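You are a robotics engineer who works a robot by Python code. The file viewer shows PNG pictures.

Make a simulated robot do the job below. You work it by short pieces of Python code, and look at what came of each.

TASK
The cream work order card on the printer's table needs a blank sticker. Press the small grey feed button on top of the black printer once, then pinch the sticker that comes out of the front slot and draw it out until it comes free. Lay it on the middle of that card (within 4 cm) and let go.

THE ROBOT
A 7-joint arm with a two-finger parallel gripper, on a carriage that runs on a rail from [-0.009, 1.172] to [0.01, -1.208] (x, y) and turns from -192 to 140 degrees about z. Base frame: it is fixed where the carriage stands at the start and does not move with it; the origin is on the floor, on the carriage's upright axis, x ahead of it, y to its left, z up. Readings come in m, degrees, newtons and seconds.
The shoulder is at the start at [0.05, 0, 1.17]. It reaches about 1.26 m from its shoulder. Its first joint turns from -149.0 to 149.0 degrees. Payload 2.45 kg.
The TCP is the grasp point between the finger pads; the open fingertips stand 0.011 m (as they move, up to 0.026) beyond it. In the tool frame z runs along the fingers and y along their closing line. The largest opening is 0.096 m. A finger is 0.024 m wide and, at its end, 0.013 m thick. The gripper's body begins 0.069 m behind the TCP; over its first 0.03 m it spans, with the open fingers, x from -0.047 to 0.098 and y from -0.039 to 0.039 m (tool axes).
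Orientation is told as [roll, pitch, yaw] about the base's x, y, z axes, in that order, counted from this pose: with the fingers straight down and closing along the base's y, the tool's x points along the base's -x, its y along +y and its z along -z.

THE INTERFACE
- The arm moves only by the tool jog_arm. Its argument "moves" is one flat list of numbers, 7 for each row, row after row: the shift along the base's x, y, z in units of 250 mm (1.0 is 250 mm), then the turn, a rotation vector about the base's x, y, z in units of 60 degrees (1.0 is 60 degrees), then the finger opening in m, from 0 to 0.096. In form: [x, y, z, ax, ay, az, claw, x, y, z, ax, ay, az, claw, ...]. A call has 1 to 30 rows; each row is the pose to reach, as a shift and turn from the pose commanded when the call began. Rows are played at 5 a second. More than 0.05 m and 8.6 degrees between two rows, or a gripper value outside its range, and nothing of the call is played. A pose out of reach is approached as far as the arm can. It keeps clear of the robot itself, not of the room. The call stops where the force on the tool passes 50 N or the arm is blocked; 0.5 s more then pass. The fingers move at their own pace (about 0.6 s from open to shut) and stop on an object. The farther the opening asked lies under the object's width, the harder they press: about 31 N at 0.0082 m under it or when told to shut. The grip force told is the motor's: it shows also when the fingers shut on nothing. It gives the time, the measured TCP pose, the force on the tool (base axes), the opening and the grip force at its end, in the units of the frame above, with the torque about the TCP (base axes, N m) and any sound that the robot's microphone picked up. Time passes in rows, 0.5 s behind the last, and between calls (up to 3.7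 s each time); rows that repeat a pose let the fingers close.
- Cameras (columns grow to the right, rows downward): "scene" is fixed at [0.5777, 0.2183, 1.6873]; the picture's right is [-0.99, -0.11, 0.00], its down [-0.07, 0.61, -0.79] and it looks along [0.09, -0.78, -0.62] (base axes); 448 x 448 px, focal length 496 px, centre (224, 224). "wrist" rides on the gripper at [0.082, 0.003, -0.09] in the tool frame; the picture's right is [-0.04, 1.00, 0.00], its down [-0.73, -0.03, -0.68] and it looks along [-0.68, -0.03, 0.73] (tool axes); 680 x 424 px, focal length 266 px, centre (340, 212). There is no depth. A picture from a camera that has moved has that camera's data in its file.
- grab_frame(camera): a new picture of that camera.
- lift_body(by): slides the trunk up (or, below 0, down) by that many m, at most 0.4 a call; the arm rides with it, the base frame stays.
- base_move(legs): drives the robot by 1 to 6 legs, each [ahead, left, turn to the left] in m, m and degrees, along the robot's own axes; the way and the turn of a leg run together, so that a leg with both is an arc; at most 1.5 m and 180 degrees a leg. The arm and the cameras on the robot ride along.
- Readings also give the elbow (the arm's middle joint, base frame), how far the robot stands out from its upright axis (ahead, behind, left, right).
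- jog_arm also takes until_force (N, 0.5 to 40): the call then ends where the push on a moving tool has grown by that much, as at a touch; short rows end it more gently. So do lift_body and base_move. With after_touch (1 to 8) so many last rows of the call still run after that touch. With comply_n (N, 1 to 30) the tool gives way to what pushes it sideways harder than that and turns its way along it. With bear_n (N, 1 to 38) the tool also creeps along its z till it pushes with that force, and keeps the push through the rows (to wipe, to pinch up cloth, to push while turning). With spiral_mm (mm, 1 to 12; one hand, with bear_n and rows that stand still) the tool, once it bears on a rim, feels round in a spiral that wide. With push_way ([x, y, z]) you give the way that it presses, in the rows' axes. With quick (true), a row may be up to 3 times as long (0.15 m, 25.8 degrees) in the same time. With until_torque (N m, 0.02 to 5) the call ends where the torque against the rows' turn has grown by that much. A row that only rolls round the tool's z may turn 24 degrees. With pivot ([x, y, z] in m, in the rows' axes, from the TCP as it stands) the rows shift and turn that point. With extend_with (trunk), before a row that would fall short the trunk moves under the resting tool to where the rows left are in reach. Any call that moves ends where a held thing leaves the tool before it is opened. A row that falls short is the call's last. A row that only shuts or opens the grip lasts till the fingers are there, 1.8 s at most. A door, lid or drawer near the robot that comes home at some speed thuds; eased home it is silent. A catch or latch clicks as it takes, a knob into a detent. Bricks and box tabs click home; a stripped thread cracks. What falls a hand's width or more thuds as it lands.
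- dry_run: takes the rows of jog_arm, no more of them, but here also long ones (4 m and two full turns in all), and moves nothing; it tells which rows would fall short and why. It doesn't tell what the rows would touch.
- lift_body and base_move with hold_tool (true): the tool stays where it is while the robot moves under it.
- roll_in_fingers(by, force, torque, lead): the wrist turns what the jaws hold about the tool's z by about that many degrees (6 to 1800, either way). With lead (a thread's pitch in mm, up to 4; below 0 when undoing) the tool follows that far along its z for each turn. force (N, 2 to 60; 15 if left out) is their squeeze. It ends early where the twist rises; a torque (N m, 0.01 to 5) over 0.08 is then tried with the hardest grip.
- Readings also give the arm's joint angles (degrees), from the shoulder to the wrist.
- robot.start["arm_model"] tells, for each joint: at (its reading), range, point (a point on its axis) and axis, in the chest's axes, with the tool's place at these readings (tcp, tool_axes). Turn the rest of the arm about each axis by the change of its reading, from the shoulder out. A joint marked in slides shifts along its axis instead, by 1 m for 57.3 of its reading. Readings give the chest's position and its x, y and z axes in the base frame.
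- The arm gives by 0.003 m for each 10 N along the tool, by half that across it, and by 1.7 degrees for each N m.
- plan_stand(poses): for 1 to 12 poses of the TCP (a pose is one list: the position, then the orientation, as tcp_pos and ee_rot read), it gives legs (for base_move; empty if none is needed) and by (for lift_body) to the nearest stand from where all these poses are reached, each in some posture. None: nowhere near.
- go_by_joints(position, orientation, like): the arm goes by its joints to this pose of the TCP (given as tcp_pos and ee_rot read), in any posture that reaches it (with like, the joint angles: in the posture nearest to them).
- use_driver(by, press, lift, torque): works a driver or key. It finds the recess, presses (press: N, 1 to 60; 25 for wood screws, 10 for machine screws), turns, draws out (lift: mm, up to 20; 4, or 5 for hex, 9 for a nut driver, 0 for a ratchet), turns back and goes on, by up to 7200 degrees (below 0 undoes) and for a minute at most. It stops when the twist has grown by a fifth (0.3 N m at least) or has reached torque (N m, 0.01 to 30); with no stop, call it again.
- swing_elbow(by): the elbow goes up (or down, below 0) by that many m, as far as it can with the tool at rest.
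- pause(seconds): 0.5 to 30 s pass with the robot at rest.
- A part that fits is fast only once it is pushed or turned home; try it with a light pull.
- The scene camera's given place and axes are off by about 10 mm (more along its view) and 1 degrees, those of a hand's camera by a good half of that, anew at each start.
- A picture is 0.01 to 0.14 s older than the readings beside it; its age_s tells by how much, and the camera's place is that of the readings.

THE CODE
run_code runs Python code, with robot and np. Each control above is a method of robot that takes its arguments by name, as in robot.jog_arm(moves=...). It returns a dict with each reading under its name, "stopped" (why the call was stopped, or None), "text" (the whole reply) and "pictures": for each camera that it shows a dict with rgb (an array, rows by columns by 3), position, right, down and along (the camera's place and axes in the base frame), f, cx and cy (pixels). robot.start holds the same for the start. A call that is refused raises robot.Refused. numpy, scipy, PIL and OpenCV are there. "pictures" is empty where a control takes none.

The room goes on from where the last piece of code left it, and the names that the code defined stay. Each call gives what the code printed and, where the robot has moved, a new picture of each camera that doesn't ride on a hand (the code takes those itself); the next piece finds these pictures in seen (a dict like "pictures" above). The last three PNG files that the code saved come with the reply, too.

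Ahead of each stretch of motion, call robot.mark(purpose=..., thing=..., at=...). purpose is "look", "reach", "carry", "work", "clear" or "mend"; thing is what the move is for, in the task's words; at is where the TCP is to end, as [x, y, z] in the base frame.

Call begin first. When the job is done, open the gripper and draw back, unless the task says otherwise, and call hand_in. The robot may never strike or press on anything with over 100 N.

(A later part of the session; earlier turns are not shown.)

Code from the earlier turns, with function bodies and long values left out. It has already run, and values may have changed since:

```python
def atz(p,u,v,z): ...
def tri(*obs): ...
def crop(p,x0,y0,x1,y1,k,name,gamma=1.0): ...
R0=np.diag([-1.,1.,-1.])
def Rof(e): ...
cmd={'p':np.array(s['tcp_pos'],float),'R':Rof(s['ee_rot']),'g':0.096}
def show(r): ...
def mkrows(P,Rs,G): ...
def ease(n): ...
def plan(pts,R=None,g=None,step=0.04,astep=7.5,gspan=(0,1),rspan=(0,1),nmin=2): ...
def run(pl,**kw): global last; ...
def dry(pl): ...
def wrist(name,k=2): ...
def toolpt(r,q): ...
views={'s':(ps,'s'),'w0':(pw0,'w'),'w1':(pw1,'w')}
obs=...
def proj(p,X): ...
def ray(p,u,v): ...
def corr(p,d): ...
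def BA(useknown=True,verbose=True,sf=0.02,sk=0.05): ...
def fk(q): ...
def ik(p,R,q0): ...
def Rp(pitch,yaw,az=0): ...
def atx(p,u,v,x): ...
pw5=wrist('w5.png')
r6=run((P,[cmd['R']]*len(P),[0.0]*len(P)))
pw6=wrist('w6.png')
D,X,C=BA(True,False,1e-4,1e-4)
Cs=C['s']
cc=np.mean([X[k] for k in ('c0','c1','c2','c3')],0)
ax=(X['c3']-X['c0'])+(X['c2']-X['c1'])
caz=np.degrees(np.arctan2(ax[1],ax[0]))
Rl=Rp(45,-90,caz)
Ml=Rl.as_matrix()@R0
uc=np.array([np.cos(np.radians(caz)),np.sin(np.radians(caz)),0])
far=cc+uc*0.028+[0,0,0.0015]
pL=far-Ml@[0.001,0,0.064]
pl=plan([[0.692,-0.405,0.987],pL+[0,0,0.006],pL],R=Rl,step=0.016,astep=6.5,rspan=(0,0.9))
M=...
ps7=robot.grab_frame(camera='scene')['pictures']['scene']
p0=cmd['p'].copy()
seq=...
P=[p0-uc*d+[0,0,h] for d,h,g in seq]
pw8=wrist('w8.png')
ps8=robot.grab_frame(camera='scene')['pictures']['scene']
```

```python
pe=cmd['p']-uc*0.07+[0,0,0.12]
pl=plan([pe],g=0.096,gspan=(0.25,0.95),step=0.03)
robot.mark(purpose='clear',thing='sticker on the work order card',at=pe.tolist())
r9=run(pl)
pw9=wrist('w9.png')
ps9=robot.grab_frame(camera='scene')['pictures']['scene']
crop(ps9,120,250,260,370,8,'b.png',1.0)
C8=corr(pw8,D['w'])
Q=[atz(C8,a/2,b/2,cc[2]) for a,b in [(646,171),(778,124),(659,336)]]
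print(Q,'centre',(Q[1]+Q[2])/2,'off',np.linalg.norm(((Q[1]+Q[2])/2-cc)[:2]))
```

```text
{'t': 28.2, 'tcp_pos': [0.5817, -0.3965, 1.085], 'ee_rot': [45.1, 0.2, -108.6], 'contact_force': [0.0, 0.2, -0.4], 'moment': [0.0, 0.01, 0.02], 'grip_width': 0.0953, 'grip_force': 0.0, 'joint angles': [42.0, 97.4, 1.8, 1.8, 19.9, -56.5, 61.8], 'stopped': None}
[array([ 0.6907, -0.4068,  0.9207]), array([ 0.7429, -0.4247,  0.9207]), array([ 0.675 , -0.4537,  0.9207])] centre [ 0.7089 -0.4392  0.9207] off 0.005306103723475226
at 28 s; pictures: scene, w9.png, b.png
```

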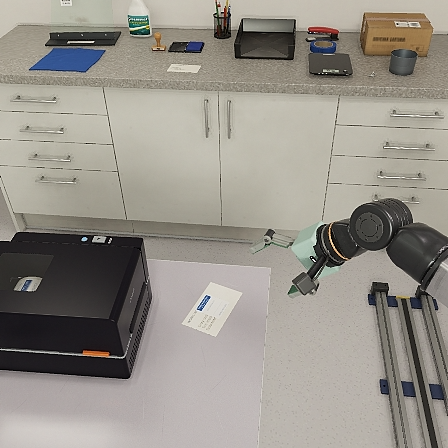

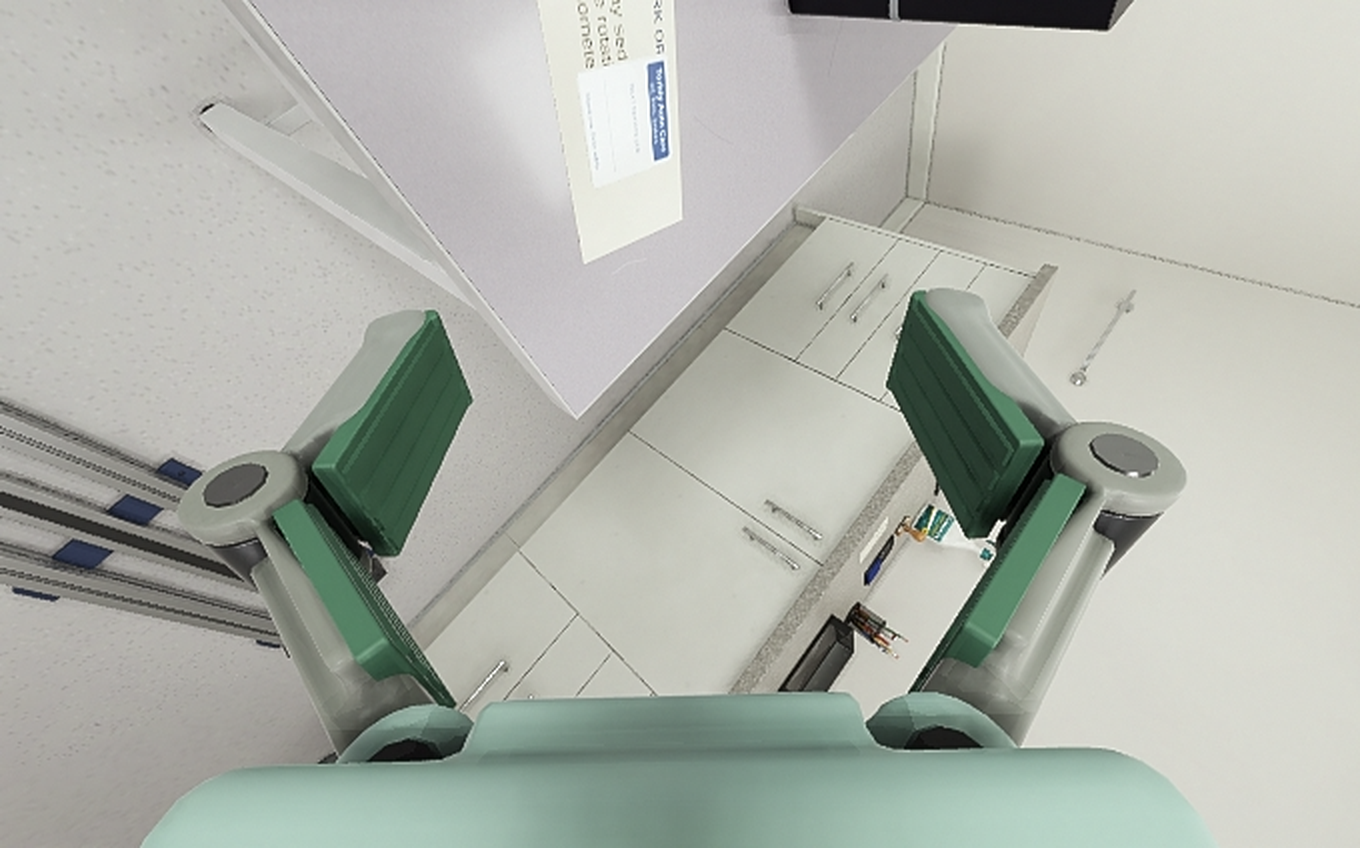

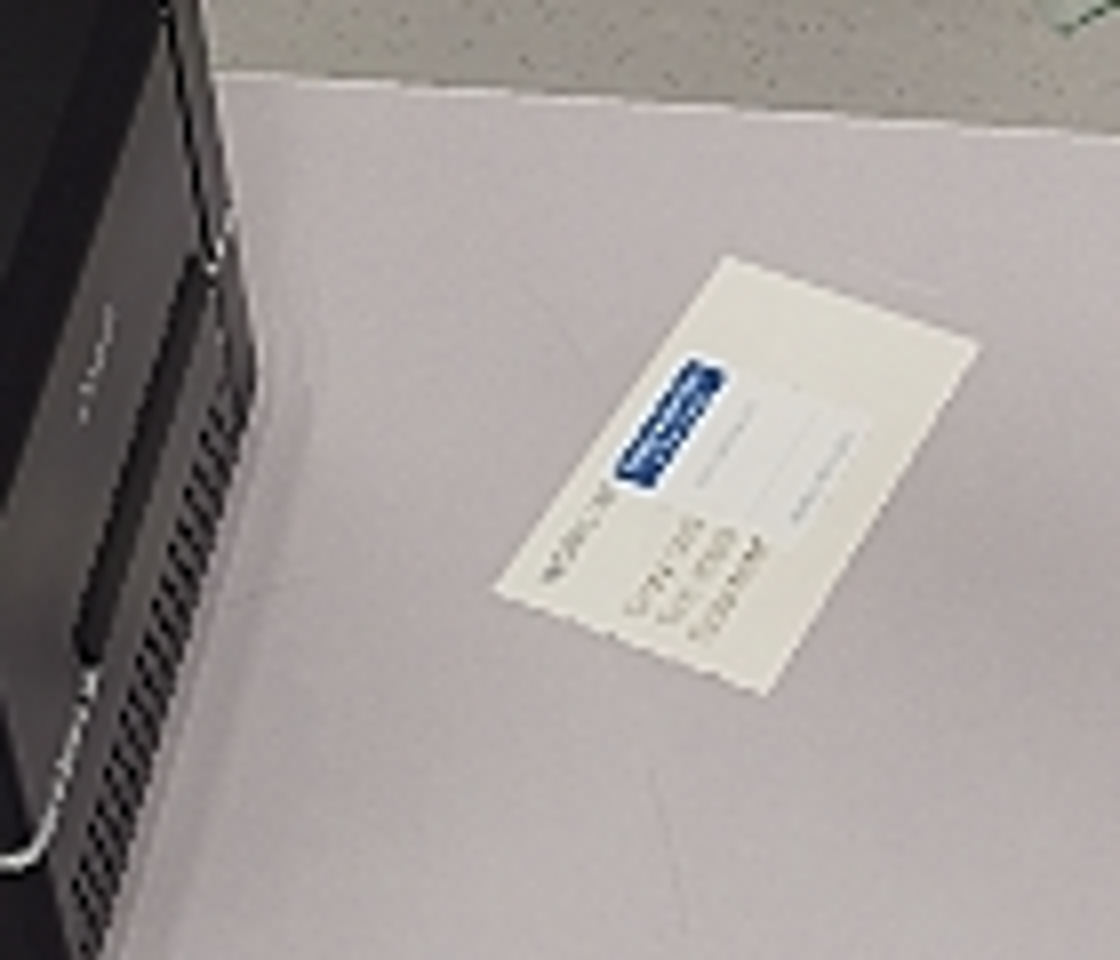

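Request:
hand_in()

```text
Handed in.
```

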